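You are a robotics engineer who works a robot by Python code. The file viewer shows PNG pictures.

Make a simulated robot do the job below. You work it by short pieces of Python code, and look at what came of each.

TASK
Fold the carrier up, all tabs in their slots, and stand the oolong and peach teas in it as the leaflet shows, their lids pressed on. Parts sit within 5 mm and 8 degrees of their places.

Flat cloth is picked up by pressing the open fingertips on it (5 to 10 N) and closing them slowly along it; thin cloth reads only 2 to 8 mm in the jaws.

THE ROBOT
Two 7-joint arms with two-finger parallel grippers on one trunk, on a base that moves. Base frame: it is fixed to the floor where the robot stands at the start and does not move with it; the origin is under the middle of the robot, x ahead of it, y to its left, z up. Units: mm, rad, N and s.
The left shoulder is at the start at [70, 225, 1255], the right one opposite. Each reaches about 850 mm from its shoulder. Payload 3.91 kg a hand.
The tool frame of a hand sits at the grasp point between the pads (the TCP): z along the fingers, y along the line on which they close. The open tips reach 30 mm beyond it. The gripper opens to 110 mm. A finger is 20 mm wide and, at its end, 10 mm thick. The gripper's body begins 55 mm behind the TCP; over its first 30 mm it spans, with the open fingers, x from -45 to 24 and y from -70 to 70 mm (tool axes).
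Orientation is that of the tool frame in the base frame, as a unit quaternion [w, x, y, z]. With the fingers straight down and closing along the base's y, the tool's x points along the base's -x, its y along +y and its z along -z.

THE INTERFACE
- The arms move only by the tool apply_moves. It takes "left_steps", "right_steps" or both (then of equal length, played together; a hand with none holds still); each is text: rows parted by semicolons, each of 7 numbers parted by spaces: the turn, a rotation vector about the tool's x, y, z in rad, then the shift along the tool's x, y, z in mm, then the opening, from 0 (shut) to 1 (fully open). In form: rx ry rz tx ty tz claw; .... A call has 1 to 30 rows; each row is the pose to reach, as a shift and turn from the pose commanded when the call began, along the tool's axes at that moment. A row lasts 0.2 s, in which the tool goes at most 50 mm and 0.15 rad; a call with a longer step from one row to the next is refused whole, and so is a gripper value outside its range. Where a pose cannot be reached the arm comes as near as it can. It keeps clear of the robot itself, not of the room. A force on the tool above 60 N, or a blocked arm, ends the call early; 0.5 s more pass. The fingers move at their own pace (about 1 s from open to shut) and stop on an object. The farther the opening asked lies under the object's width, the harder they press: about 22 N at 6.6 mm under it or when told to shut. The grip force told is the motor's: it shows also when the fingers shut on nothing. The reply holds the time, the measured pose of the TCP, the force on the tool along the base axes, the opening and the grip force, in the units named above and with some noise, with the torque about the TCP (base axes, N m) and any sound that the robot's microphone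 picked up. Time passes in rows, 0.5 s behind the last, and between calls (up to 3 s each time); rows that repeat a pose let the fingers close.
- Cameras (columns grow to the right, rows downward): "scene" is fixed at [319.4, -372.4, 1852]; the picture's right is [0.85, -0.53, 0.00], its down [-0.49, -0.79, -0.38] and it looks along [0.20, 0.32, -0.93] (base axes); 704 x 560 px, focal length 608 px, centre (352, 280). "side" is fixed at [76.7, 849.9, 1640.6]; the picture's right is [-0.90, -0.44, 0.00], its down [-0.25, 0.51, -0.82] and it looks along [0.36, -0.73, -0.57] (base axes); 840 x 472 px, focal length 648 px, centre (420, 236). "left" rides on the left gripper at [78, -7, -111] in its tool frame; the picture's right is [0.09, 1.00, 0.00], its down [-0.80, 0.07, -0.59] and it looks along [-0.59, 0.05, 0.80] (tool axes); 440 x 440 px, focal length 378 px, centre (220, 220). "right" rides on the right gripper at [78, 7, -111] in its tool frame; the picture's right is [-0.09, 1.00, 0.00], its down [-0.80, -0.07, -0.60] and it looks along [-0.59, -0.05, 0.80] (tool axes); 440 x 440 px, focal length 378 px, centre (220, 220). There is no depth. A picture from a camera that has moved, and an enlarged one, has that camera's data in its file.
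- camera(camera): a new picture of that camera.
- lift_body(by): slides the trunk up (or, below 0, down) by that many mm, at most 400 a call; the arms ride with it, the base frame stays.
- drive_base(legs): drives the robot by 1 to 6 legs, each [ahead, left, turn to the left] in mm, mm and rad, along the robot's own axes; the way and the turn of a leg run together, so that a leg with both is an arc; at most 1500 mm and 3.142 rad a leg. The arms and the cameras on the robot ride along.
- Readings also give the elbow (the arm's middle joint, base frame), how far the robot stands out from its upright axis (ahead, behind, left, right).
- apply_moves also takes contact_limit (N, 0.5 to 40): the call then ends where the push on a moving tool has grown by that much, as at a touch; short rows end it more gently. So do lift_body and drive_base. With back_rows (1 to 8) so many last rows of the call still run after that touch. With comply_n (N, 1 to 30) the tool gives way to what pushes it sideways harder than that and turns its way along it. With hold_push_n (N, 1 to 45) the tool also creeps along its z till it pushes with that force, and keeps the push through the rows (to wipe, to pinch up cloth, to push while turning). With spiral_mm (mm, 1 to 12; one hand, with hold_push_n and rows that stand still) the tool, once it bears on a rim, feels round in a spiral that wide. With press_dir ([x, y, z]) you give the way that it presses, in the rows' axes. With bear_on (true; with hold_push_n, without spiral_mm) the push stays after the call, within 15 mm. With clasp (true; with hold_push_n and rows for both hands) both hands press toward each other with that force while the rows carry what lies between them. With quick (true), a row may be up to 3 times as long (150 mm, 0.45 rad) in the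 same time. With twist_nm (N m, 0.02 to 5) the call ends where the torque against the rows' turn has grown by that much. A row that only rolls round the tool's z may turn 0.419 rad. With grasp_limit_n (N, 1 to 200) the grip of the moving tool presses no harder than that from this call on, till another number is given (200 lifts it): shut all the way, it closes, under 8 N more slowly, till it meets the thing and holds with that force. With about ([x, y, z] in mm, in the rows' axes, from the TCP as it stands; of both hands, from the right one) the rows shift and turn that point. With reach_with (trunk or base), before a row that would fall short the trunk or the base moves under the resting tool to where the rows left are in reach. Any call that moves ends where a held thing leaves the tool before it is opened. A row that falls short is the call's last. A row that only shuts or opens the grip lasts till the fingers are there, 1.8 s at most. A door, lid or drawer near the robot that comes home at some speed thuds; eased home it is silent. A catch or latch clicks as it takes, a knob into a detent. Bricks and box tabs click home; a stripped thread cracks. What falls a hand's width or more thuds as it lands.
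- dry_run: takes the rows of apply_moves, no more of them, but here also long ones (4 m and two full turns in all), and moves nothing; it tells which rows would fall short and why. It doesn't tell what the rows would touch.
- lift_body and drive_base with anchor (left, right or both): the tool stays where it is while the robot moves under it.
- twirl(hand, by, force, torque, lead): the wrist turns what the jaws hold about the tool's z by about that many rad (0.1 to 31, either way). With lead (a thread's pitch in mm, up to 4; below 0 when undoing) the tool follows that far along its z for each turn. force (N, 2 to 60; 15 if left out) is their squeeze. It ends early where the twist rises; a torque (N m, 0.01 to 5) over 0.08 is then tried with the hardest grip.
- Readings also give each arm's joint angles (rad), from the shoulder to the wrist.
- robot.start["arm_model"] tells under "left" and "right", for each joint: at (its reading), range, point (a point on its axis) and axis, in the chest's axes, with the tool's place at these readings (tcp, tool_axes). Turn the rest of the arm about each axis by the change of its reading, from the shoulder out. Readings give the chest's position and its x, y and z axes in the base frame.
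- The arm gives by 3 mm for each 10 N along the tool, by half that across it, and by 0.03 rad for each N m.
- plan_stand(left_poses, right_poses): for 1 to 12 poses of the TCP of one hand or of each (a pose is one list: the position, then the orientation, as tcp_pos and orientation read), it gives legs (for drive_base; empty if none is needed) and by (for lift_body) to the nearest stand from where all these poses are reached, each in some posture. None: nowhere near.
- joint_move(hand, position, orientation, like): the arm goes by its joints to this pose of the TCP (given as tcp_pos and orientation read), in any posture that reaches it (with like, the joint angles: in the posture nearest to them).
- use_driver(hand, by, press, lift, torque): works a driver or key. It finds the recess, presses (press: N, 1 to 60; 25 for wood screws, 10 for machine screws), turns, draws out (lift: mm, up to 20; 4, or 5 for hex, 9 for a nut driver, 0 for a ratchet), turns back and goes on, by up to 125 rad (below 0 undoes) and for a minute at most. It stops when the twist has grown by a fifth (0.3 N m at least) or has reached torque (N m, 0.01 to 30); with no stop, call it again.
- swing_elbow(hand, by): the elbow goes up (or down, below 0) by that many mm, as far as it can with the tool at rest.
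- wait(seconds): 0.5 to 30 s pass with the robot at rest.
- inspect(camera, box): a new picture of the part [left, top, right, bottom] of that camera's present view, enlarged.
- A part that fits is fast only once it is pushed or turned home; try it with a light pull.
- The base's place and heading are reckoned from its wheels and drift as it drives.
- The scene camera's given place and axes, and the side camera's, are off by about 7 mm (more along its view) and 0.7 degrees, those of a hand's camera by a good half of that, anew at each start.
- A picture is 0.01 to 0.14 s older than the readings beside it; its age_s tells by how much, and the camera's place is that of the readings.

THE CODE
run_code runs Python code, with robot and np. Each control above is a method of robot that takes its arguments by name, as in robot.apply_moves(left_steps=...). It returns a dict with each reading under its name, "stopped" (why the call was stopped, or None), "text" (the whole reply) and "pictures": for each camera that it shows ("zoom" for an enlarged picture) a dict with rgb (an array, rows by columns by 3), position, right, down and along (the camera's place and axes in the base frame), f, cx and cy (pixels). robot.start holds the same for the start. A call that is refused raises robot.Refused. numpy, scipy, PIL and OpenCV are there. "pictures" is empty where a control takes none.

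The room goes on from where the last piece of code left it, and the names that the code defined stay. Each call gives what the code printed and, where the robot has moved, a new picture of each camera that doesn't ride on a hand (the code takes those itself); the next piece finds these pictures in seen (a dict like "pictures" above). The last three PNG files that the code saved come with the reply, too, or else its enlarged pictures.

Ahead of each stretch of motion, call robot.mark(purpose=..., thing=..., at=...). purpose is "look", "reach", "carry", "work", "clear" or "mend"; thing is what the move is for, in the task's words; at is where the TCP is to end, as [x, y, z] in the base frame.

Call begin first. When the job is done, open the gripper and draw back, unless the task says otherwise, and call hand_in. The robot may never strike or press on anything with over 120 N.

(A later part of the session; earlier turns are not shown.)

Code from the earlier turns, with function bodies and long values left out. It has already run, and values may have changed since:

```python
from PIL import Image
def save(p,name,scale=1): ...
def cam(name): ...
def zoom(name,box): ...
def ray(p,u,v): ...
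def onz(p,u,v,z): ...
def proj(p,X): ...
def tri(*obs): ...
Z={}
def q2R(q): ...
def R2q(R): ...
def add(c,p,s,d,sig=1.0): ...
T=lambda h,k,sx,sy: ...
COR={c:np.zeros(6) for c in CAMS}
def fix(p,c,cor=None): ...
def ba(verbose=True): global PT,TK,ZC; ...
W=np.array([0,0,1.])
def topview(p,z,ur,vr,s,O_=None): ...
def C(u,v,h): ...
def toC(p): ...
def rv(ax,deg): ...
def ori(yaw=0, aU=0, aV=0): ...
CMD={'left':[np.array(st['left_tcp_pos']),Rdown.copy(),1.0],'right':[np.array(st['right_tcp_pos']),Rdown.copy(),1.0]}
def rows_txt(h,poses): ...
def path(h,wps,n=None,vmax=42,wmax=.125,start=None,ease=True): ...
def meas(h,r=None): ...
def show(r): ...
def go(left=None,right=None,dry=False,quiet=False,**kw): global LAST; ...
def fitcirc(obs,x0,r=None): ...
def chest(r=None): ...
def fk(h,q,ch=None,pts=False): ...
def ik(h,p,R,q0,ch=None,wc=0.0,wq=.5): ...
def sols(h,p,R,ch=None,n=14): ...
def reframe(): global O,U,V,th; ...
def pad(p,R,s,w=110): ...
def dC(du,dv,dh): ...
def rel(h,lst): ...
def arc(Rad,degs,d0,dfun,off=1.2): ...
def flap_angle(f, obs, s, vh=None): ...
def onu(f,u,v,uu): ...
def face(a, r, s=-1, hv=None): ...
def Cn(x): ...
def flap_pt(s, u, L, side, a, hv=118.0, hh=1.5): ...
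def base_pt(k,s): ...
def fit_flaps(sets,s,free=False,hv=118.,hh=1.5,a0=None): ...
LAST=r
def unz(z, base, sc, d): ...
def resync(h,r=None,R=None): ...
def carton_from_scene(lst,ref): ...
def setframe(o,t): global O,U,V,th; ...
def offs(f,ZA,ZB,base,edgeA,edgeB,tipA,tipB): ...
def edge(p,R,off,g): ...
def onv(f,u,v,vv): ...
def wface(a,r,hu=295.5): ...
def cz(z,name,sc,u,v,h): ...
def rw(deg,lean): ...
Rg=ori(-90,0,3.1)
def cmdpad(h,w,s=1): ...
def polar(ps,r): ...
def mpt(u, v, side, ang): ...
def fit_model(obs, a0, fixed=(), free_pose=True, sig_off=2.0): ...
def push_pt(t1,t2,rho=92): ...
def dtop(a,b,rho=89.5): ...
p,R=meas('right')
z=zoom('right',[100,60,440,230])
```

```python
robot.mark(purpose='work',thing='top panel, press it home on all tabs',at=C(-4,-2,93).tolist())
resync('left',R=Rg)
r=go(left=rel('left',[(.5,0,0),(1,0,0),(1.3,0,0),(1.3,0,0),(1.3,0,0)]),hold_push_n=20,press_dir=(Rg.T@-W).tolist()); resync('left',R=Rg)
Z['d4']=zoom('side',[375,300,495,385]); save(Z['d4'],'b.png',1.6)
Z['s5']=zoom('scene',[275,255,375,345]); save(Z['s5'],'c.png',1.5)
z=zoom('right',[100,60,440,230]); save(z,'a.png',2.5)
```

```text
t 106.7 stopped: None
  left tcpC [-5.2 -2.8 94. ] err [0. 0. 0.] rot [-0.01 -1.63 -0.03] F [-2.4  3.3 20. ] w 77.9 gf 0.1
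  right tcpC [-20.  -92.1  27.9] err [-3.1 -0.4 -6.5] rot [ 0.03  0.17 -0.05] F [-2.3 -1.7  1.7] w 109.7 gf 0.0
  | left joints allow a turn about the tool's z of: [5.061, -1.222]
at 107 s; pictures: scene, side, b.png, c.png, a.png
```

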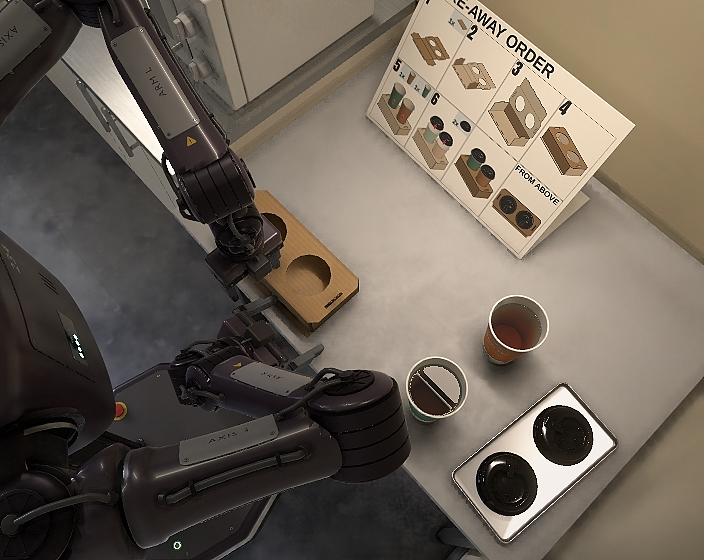

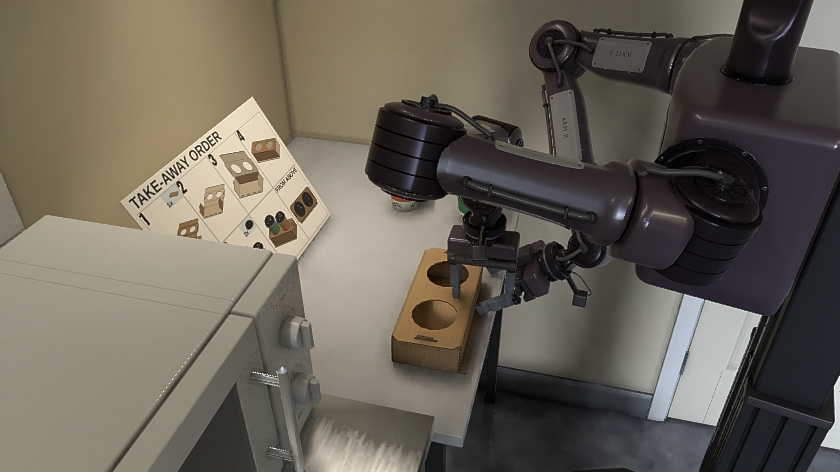

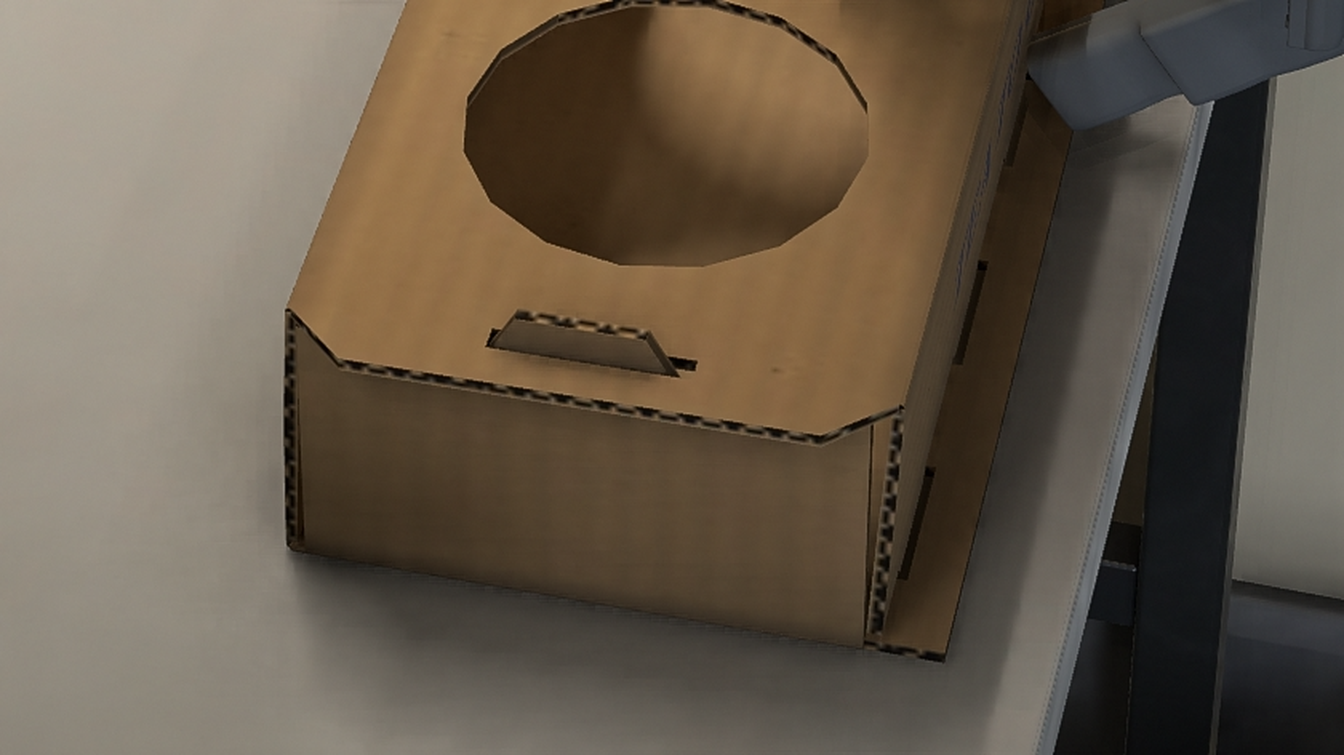

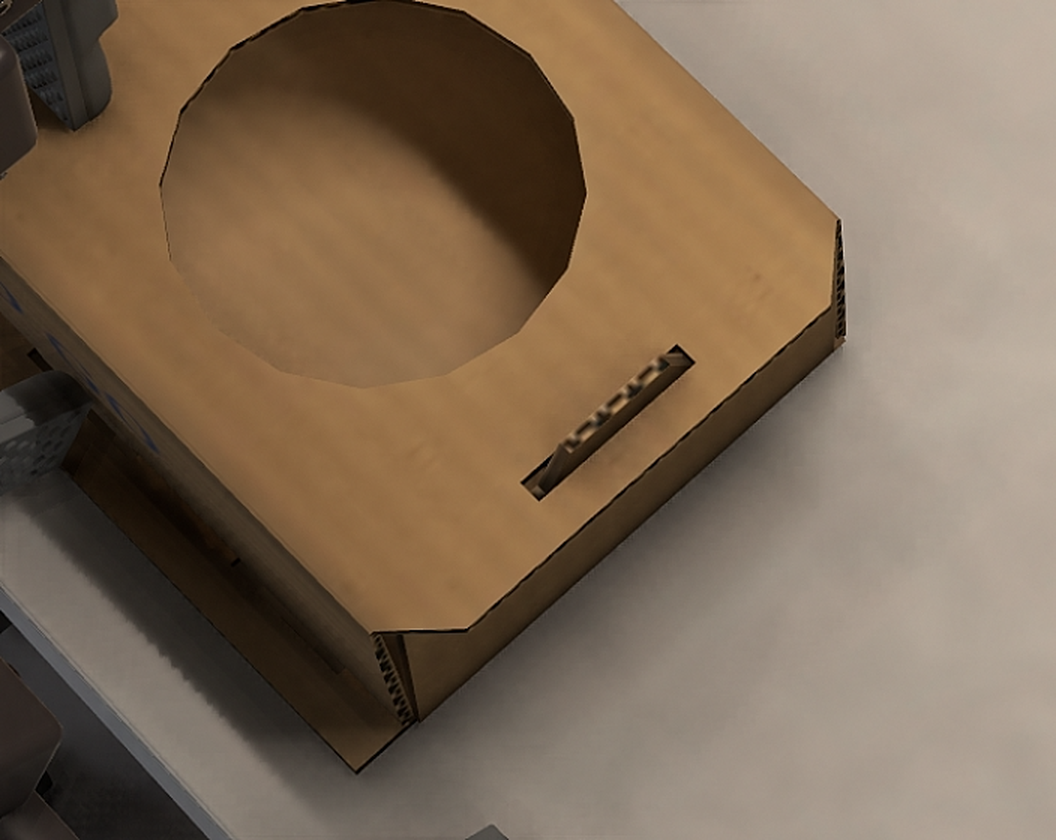

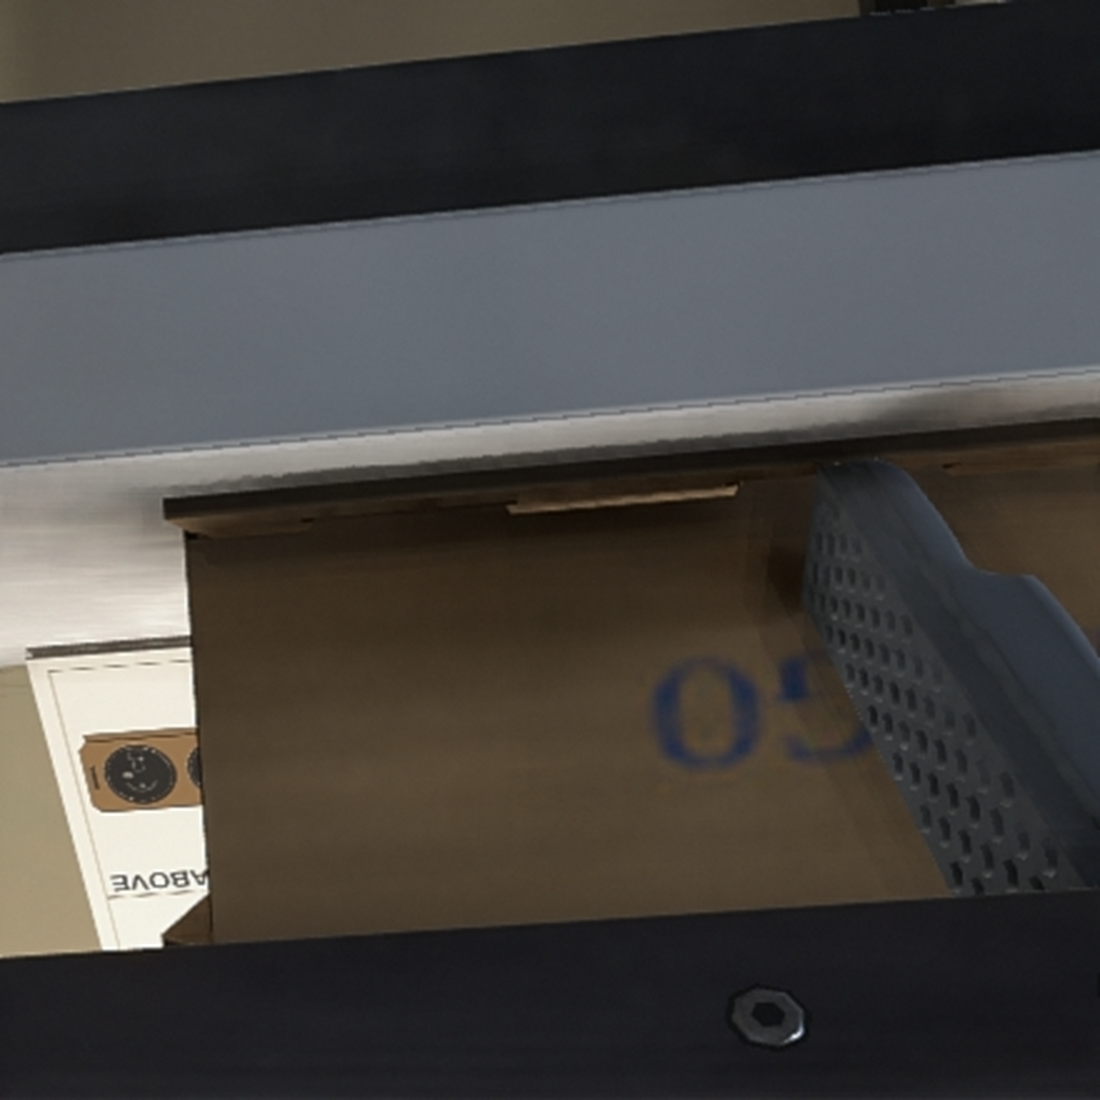

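```python
ZD=zoom('side',[385,322,478,378]); save(ZD,'a.png',1.6)
obs=[('scene',Z['s5'],1.5,[((0,-118,1),(357,768)),((183.4,-118,-1),(836,218)),((195.6,-129,-1),(830,305)),((283.5,-129,-1),(466,628)),((295.6,-118,-1),(373,631)),((221,-115.7,-1),(679,344)),((221,-120.3,-1),(696,362)),((258.8,-115.7,-1),(521,482)),((258.8,-120.3,-1),(539,501)),((353.7,-118,-1),(402,725)),((14.7,-118.2,-1),(421,721)),((123.9,-118,-1),(847,338))]),
('side',Z['d4'],1.6,[((0,118,1),(945,655)),((183.4,118,-1),(288,308)),((195.6,129,-1),(338,360)),((283.5,129,-1),(823,435)),((295.6,118,-1),(901,405)),((353.7,118,-1),(881,633)),((353.7,118,1),(868,631)),((221,115.7,-1),(492,328)),((258.8,115.7,-1),(698,359)),((221,120.3,-1),(486,346)),((14.7,118.2,-1),(864,649)),((10,102,1),(906,579)),((10,72,1),(936,468)),((123.9,118,-1),(286,546)),((79.6,187,1),(520,309)),((55.8,187,1),(652,329))])]
x=fit_model(obs,[91,88,92,90,90],fixed=())
print(LAST['text'][-400:])
```

```text
angles [ 91.2   87.91  93.56  89.83 116.55] +- [0.08 0.12 0.15 0.17 9.99] shift [-0.7 -0.9] yaw 0.63 scale 0.9928 off [-1.   2.2  2.6] rms 1.83
angles: [1.552, 0.257, -2.531, 2.185, -0.12, -1.449, 2.506]
right_elbow: [361.8, -291.0, 1238.0]
left joints allow a turn about the tool's z of: [5.061, -1.222]
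trunk travel left (down, up): [-759.0, 181.0]
robot x, y, heading: [3.4, -1.0, 0.002]
stands out: [438.0, 265.0, 378.0, 361.0]
chest position: [2.7, 0.3, 1262.1]
chest axes: [[1.0, 0.0001, -0.0013], [-0.0001, 1.0, 0.0], [0.0013, 0.0, 1.0]]
at 107 s; pictures: a.png
```

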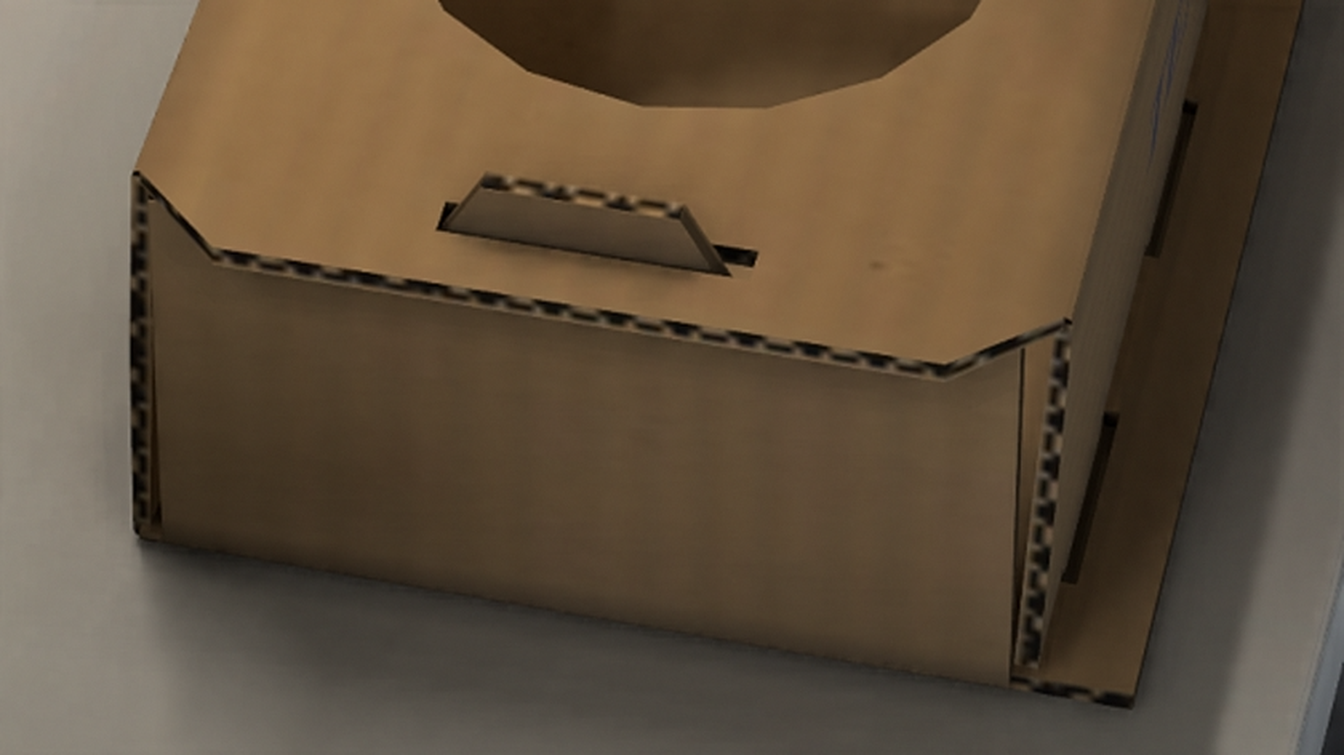

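```python
robot.mark(purpose='clear',thing='front wall',at=(CMD['right'][0]+dC(-25,0,8)).tolist())
r=go(right=rel('right',[(-4,0,1),(-15,0,5),(-25,0,8)]))
robot.mark(purpose='work',thing='top panel, press it home on all tabs',at=C(-3,-2,93).tolist())
resync('left',R=Rg)
r=go(left=rel('left',[(.6,0,0),(1.2,0,0),(1.8,0,0),(2.4,0,0),(2.8,0,0)]),hold_push_n=22,press_dir=(Rg.T@-W).tolist()); resync('left',R=Rg)
ZD=zoom('side',[385,322,478,378]); save(ZD,'b.png',1.6)
Z['s5']=zoom('scene',[275,255,375,345]); save(Z['s5'],'c.png',1.5)
z=zoom('right',[100,60,440,230]); save(z,'a.png',2.5)
```

```text
t 108.2 stopped: None
  left tcpC [-5.2 -2.9 93.9] err [-0.2  0.4  5.9] rot [-0.01 -1.63 -0.03] F [-2.5  3.3 20.2] w 77.5 gf 0.2
  right tcpC [-44.  -94.6  36.2] err [-2.1 -3.  -6.2] rot [-0.02  0.17 -0.2 ] F [-0.7  0.4  0.4] w 109.8 gf 0.0
  | right joints allow a turn about the tool's z of: [0.524, -6.283]
t 109.4 stopped: None
  left tcpC [-4.7 -2.  93.9] err [0. 0. 0.] rot [-0.17 -1.61  0.13] F [-6.2  1.7 23.3] w 76.6 gf 0.1
  right tcpC [-44.5 -94.7  36.3] err [-2.6 -3.  -6.1] rot [-0.04  0.02 -0.19] F [-0.3 -0.3 -0.3] w 109.8 gf 0.0
  | left joints allow a turn about the tool's z of: [5.061, -1.222]
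at 109 s; pictures: scene, side, b.png, c.png, a.png
```

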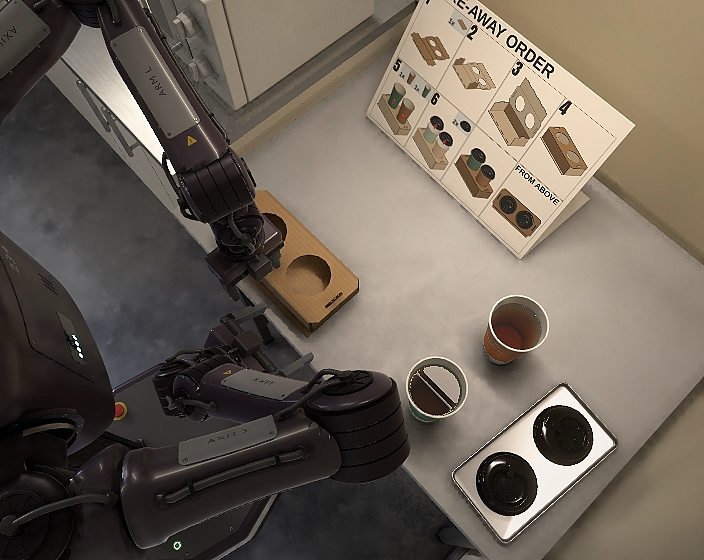

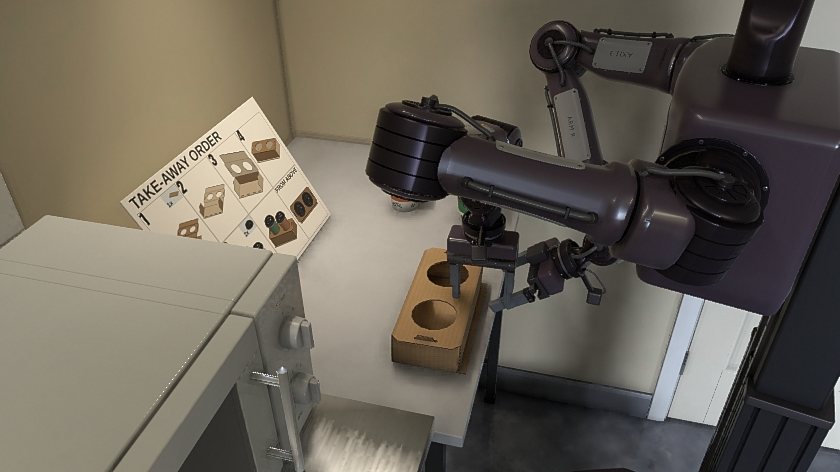

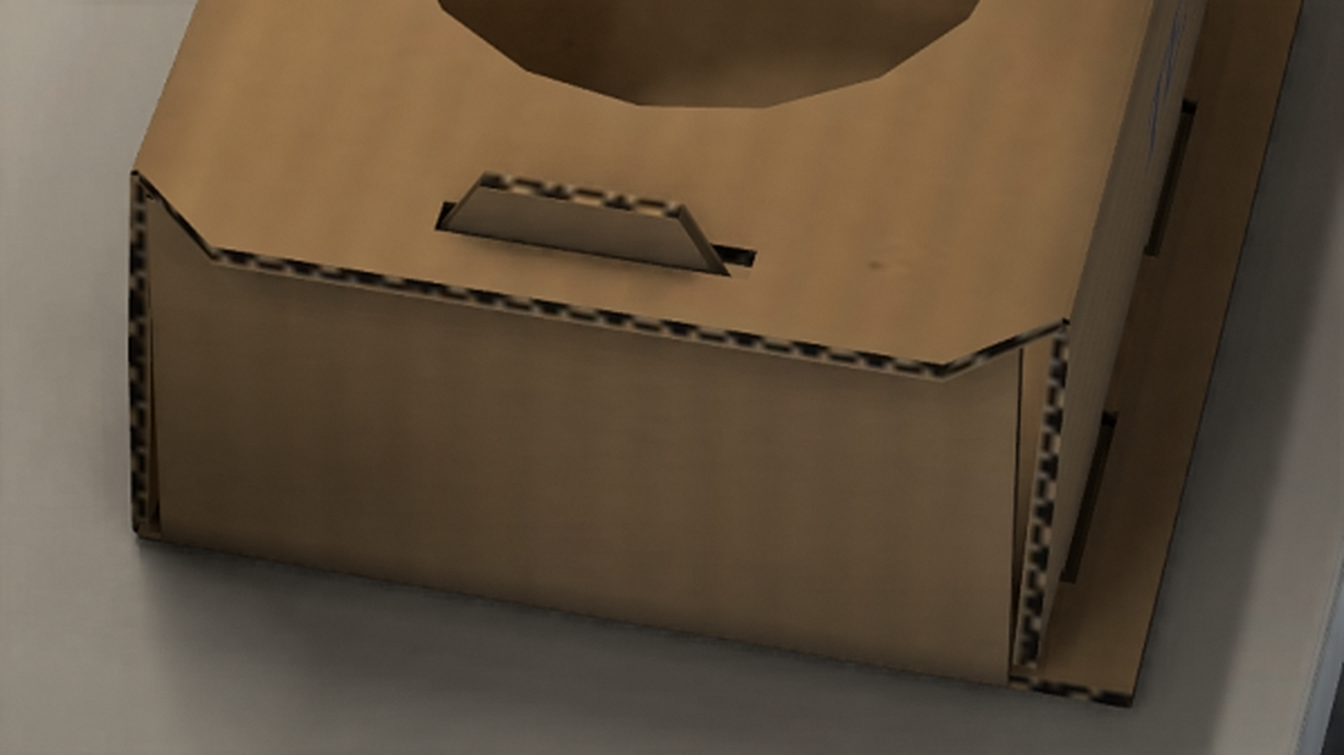

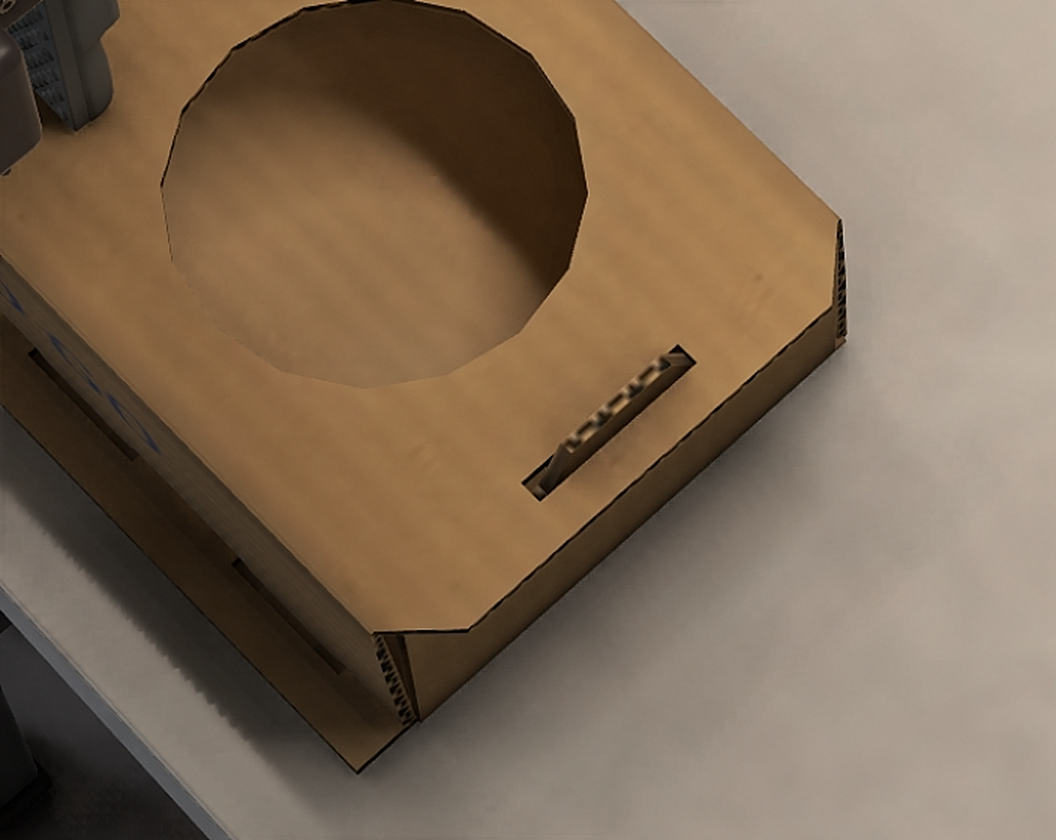

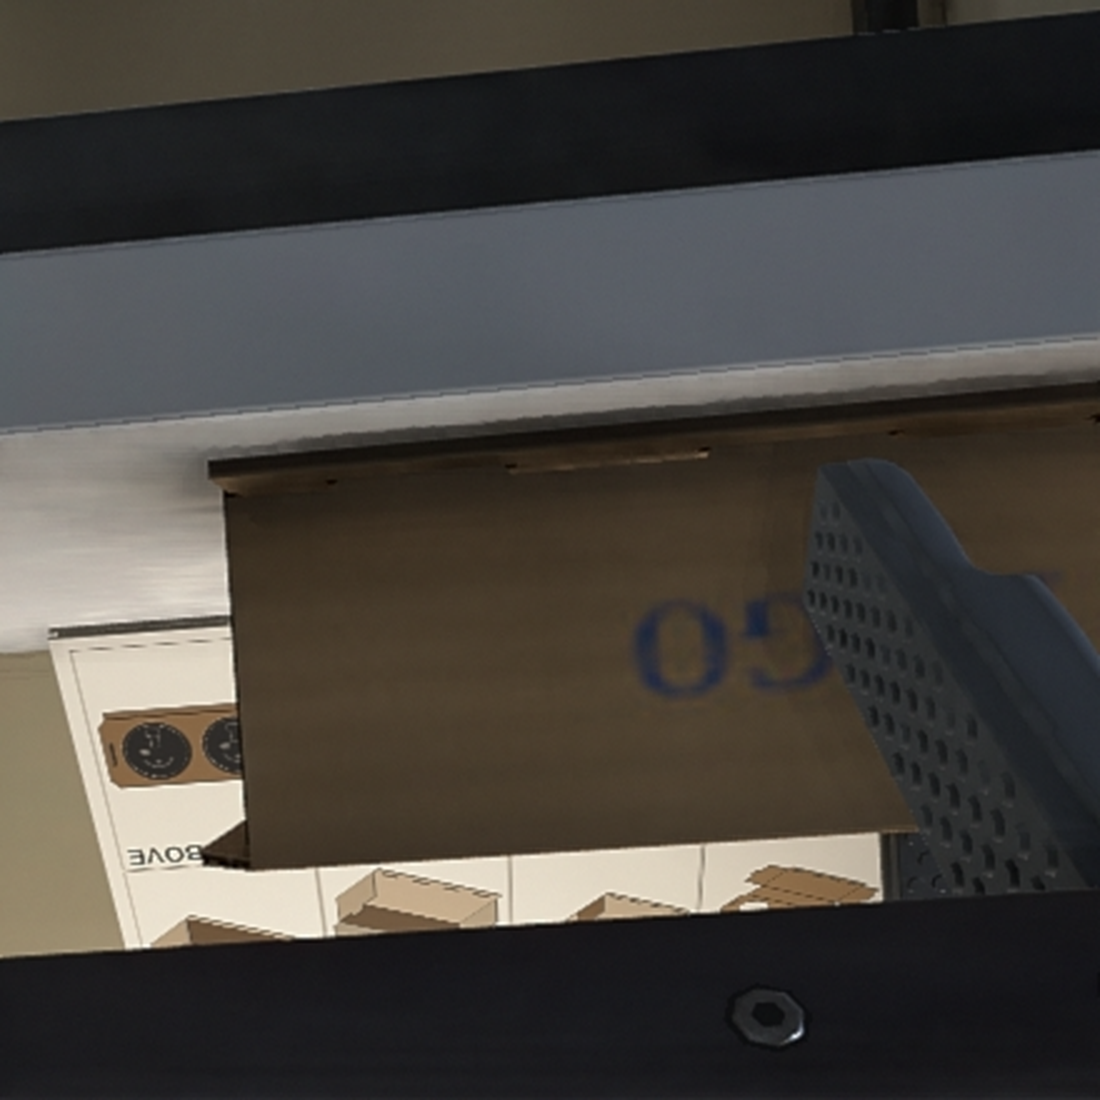

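```python
robot.mark(purpose='clear',thing='top panel',at=C(-5,-2,103).tolist())
p,R=meas('left')
r=go(left=[(p+dC(0,0,-1),Rg,78/110),(p+dC(0,0,6),Rg,78/110),(p+dC(0,0,12),Rg,78/110)])
ZD=zoom('side',[385,322,478,378]); save(ZD,'b.png',1.6)
Z['s5']=zoom('scene',[275,255,375,345]); save(Z['s5'],'c.png',1.5)
z=zoom('right',[100,60,440,230]); save(z,'a.png',2.5)
```

```text
t 111.0 stopped: None
  left tcpC [ -4.2  -3.5 106.4] err [ 0.6 -1.6  0.5] rot [-0.09 -0.07 -0.1 ] F [-0.7 -0.5 -0.6] w 78.3 gf 0.1
  right tcpC [-43.5 -94.7  35.7] err [-1.6 -3.1 -6.7] rot [-0.02  0.17 -0.2 ] F [ 0.1  0.1 -0.2] w 109.8 gf 0.0
  | left joints allow a turn about the tool's z of: [5.061, -1.222]
at 111 s; pictures: scene, side, b.png, c.png, a.png
```

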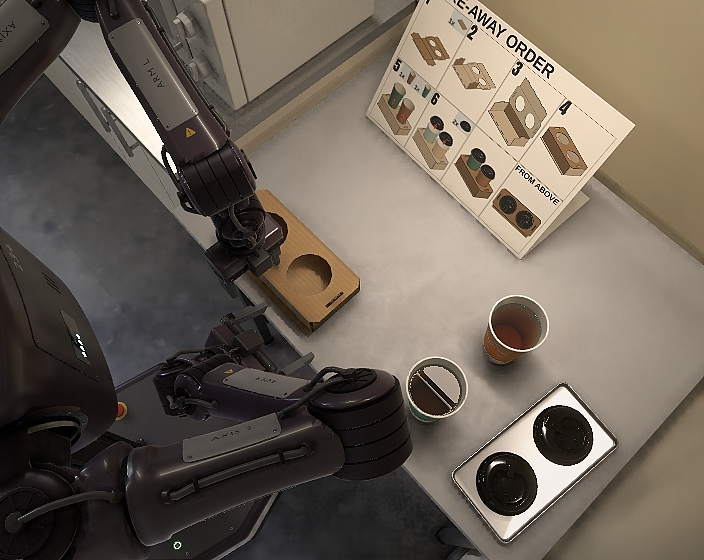

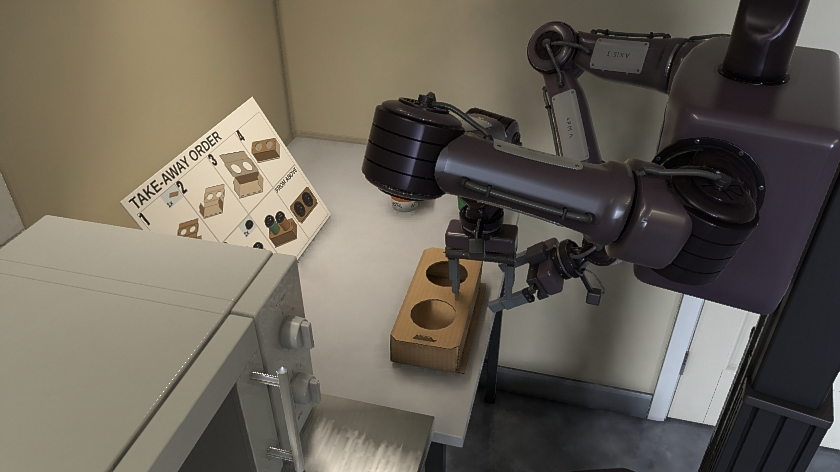

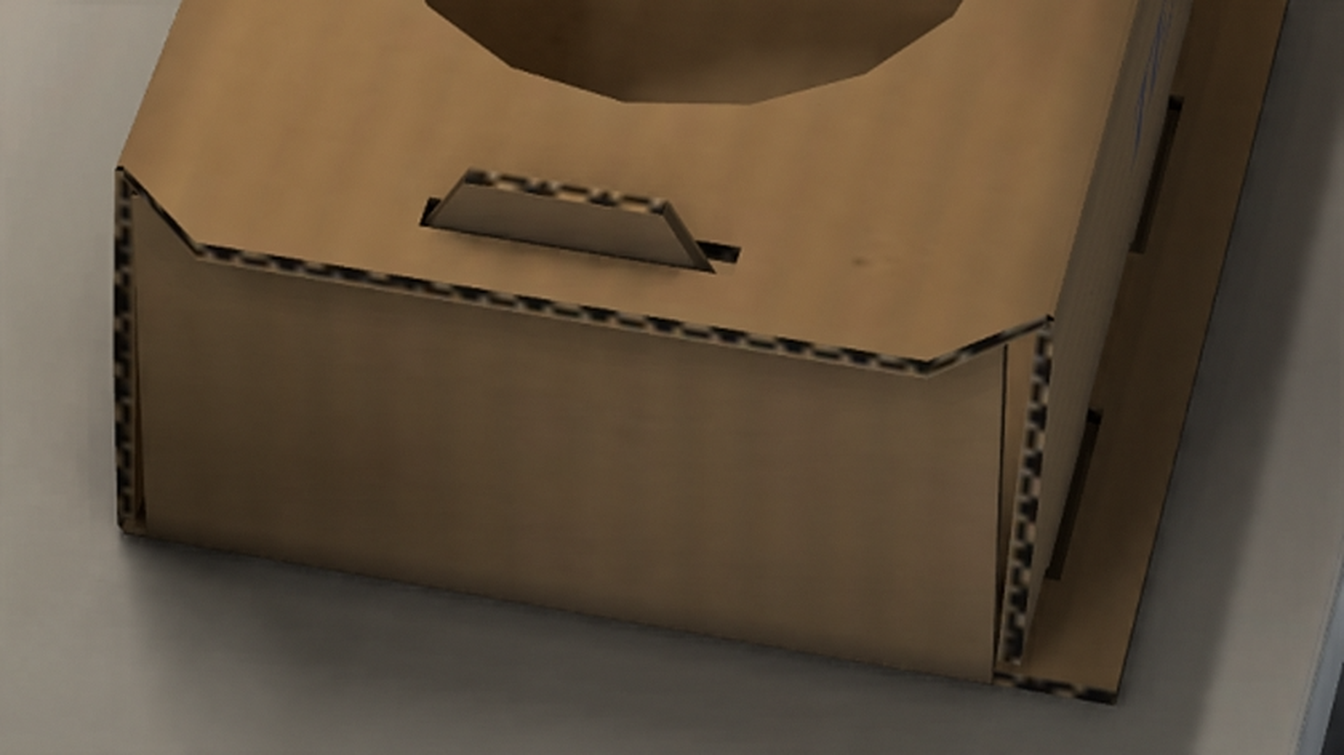

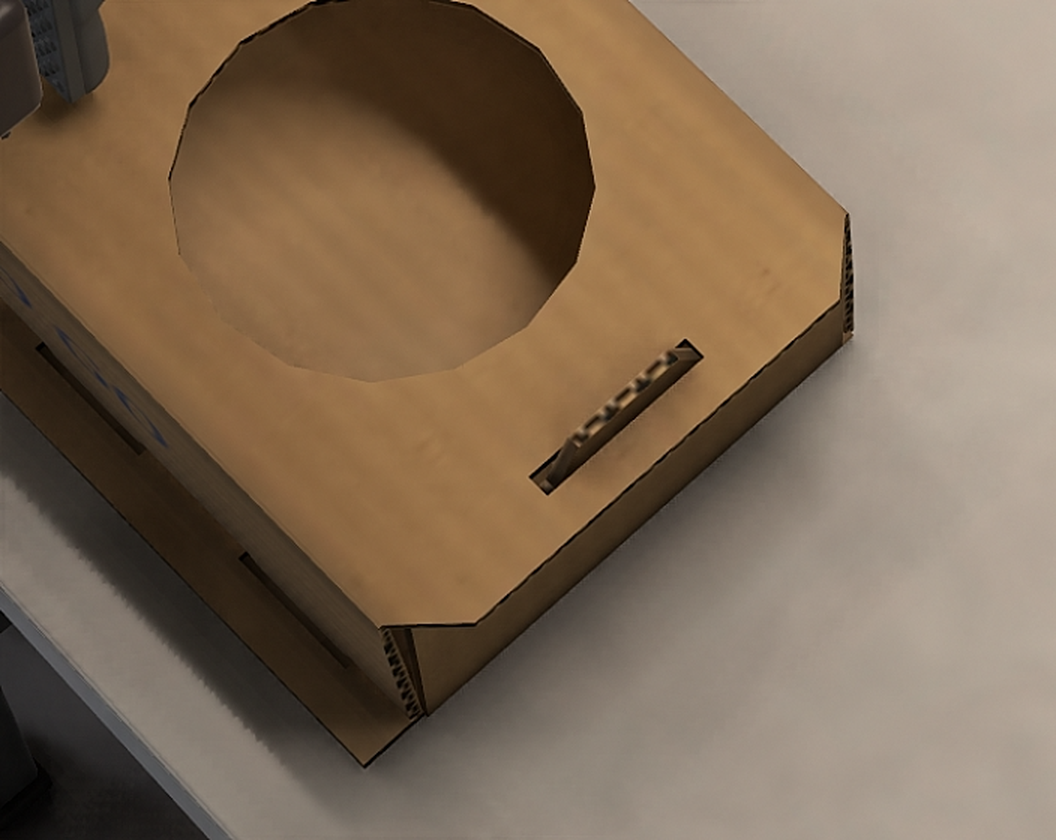

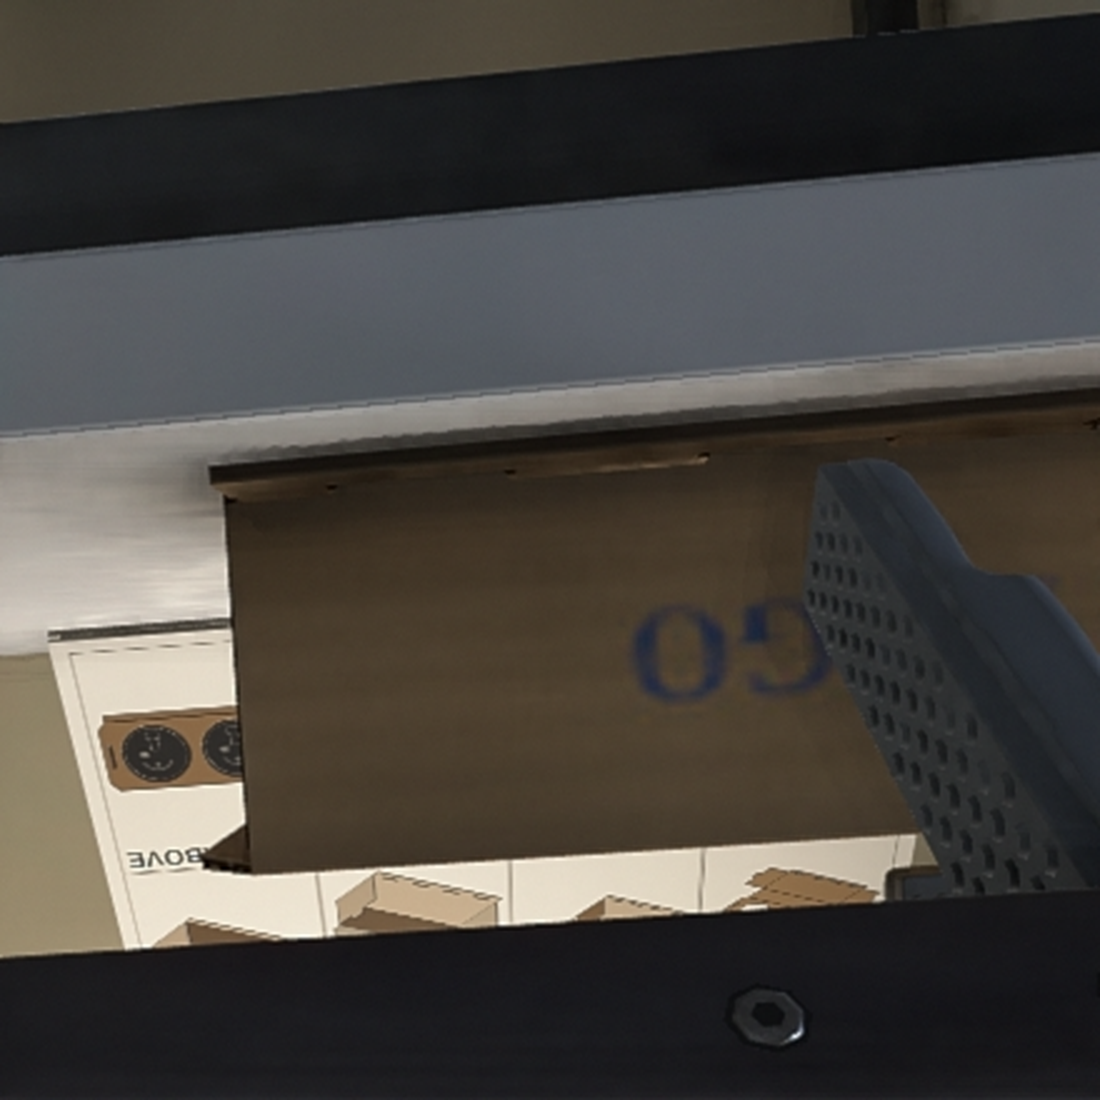

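```python
s=cam('scene'); save(s,'scene.png',1.5)
sd=cam('side'); save(sd,'side.png',1.5)
print(meas('left'),meas('right'))
print(LAST['text'] if isinstance(LAST,dict) and 'text' in LAST else LAST)
print(Z.keys())
```

```text
(array([365.5,  44.2, 956.4]), array([[-0.20977964,  0.97640192, -0.05130105],
       [ 0.97774752,  0.2094092 , -0.01255294],
       [-0.0015138 , -0.05279282, -0.99860434]])) (array([346.6, -53.3, 885.7]), array([[-5.63351279e-01, -2.08121503e-01,  7.99575372e-01],
       [-1.20221190e-01,  9.78102890e-01,  1.69887026e-01],
       [-8.17424126e-01, -4.19829549e-04, -5.76036129e-01]]))
t: 111.0
left_tcp_pos: [365.5, 44.2, 956.4]
left_orientation: [-0.016, 0.628, 0.777, -0.021]
left_wrist_force: [-0.6, -0.6, -0.6]
left_ft_torque: [-0.01, 0.02, 0.03]
left_gripper_width: 78.3
left_grasp_force: 0.1
left_joint angles: [1.834, 0.363, -1.986, 2.019, -1.162, 0.134, 1.836]
left_elbow: [349.7, 313.3, 1330.3]
right_tcp_pos: [346.6, -53.3, 885.7]
right_orientation: [0.458, -0.093, 0.883, 0.048]
right_wrist_force: [0.1, 0.1, -0.2]
right_ft_torque: [0.02, -0.02, -0.01]
right_gripper_width: 109.8
right_grasp_force: 0.0
right_joint angles: [1.548, 0.253, -2.546, 2.255, -0.113, -1.527, 2.515]
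right_elbow: [363.0, -290.8, 1237.9]
left joints allow a turn about the tool's z of: [5.061, -1.222]
trunk travel left (down, up): [-759.0, 181.0]
robot x, y, heading: [3.5, -1.0, 0.002]
stands out: [442.0, 265.0, 383.0, 360.0]
chest position: [4.7, 0.2, 1262.0]
chest axes: [[1.0, 0.0, -0.0037], [0.0, 1.0, 0.0001], [0.0037, -0.0001, 1.0]]
dict_keys(['s_lf', 'd_lf', 'd_rf', 'd_a', 'd_b', 'd_c', 's_a', 's_b', 's_c', 'l_a', 'l_b', 'l_c', 'r_a', 'r_b', 's_d', 's_cups', 'd_cups', 's_lids', 's1', 's2', 's3', 'd3', 's4', 'd4', 's5', 's6'])
at 111 s; pictures: scene.png, side.png
```

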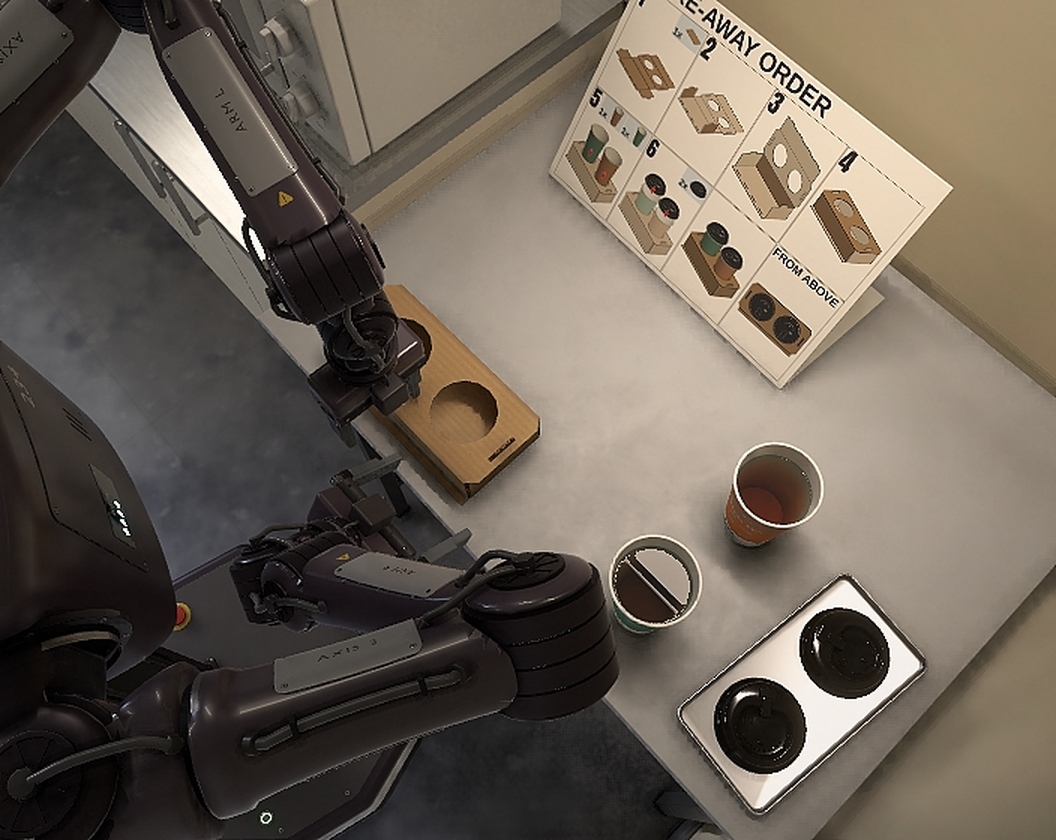

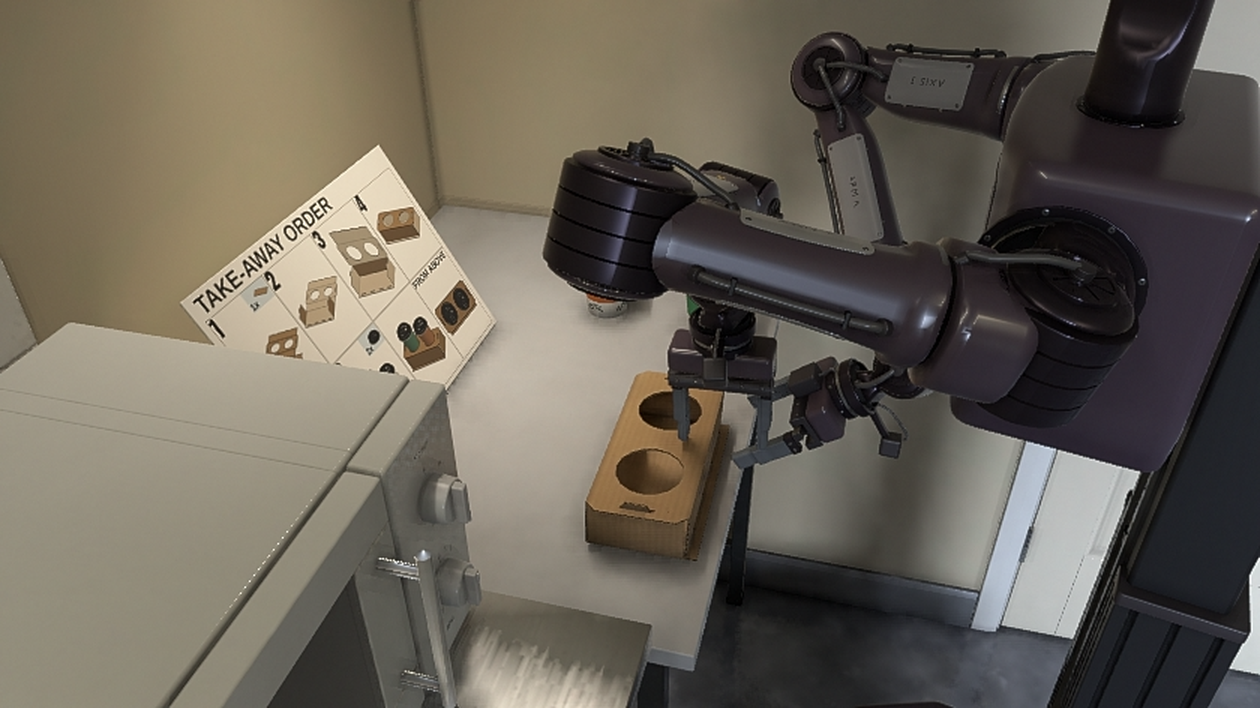

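```python
Z['lf5']=zoom('scene',[365,50,485,170]); save(Z['lf5'],'a.png',1.5)
Z['lf6']=zoom('scene',[445,135,565,255]); save(Z['lf6'],'b.png',1.5)
Z['cups2']=zoom('scene',[395,280,565,450]); save(Z['cups2'],'c.png',1.5)
print(Z['cups2']['rgb'].shape)
```

```text
(560, 704, 3)
at 111 s; pictures: a.png, b.png, c.png
```

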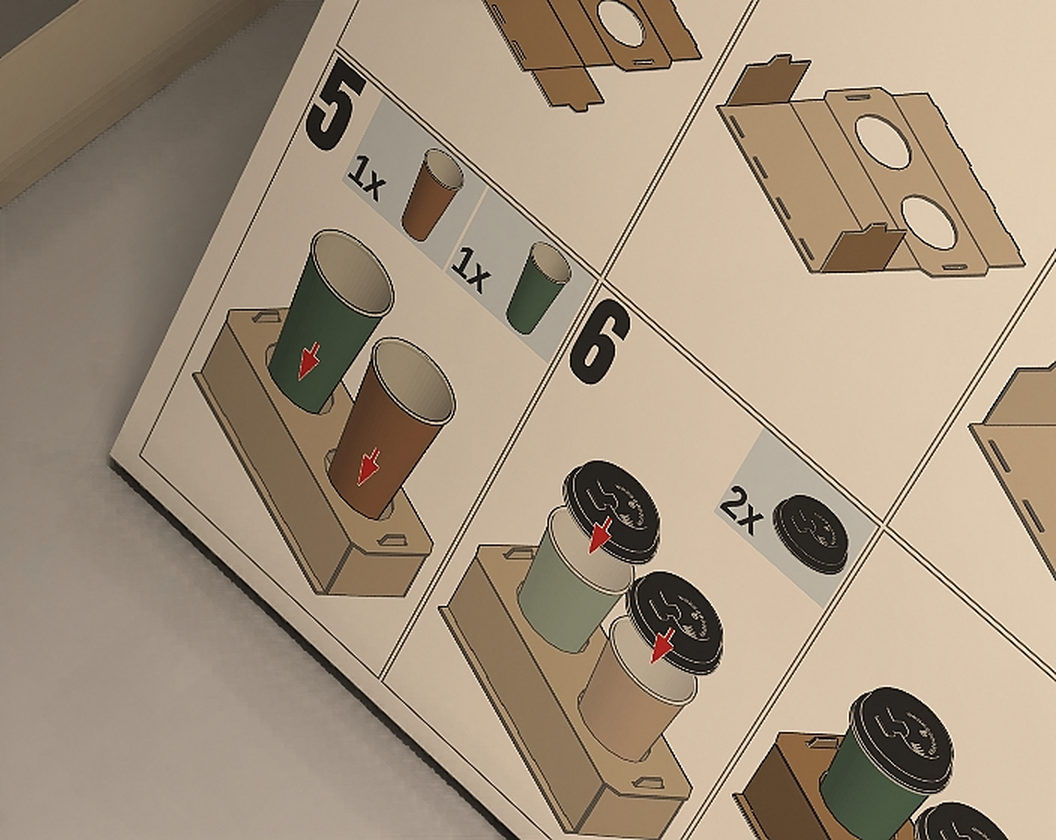

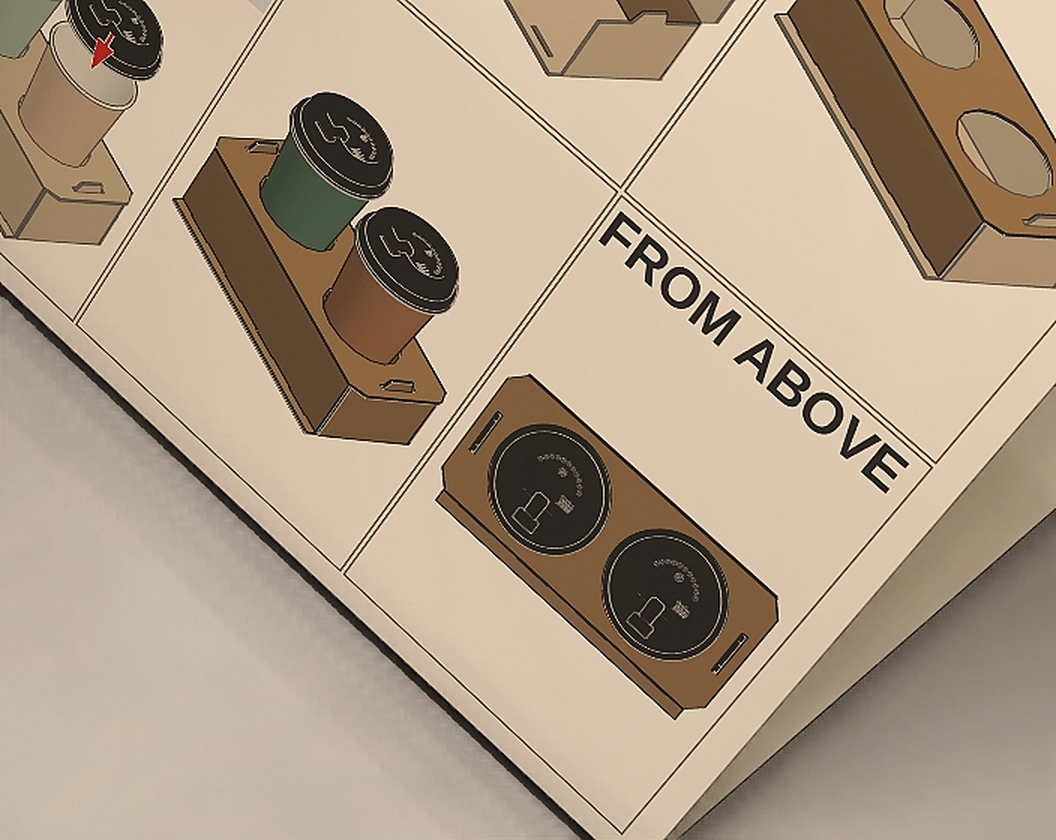

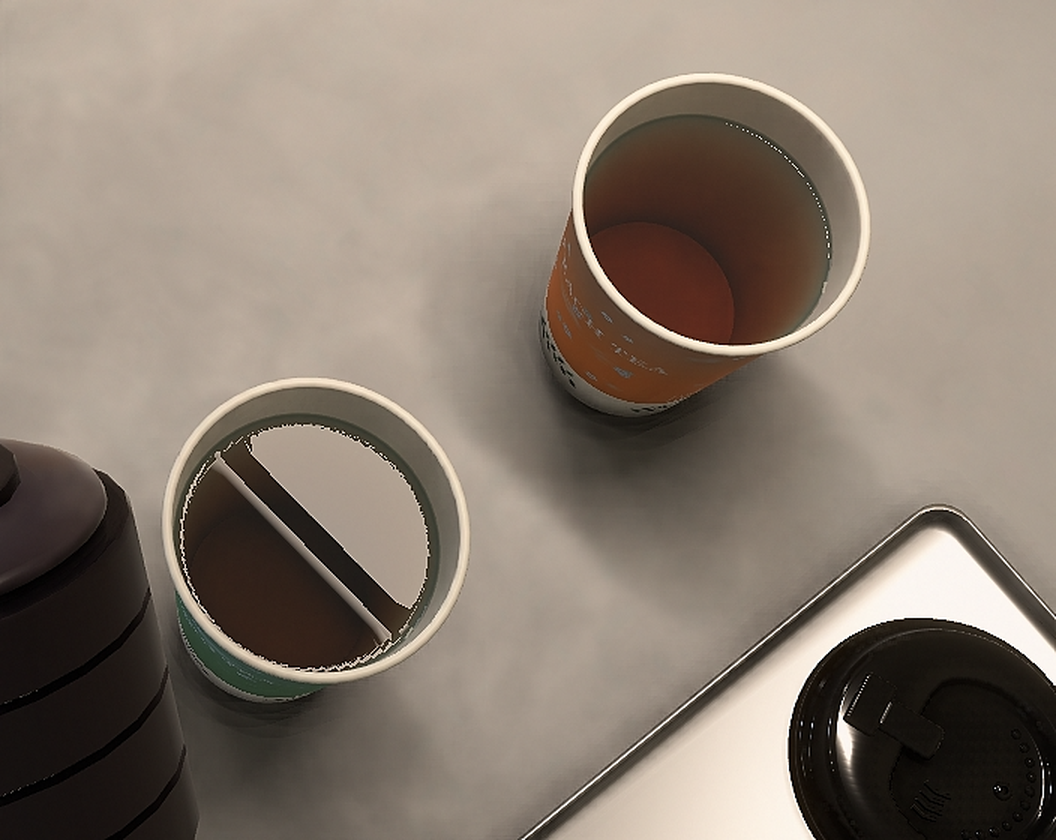

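```python
save(Z['d_cups'],'a.png',1.5); print(Z['d_cups']['rgb'].shape)
Z['lids2']=zoom('scene',[465,395,605,525]); 
im=Z['lids2']['rgb'].astype(float)/255
Image.fromarray((np.clip(im*3,0,1)**0.7*255).astype(np.uint8)).resize((1408,1120),Image.LANCZOS).save('b.png')
print(COR)
```

```text
(472, 840, 3)
{'scene': array([-4.46337815e+00, -7.18390139e-01,  2.53899545e+00,  1.07244997e-04,
       -1.80901205e-02, -2.03685638e-02]), 'side': array([-7.38790602e-01, -4.76097483e-01,  3.22075889e+00, -3.91127303e-03,
       -3.42241506e-03,  2.28380379e-03]), 'left': array([-2.85828519e+00,  1.59559170e+00, -4.61157622e-01, -7.84330414e-04,
        1.20204233e-02,  7.73564776e-04]), 'right': array([ 1.98780287e+00, -3.26420402e+00, -4.36195215e-01, -2.27895290e-03,
       -1.44752427e-03,  1.44299241e-03])}
at 111 s; pictures: a.png, b.png
```

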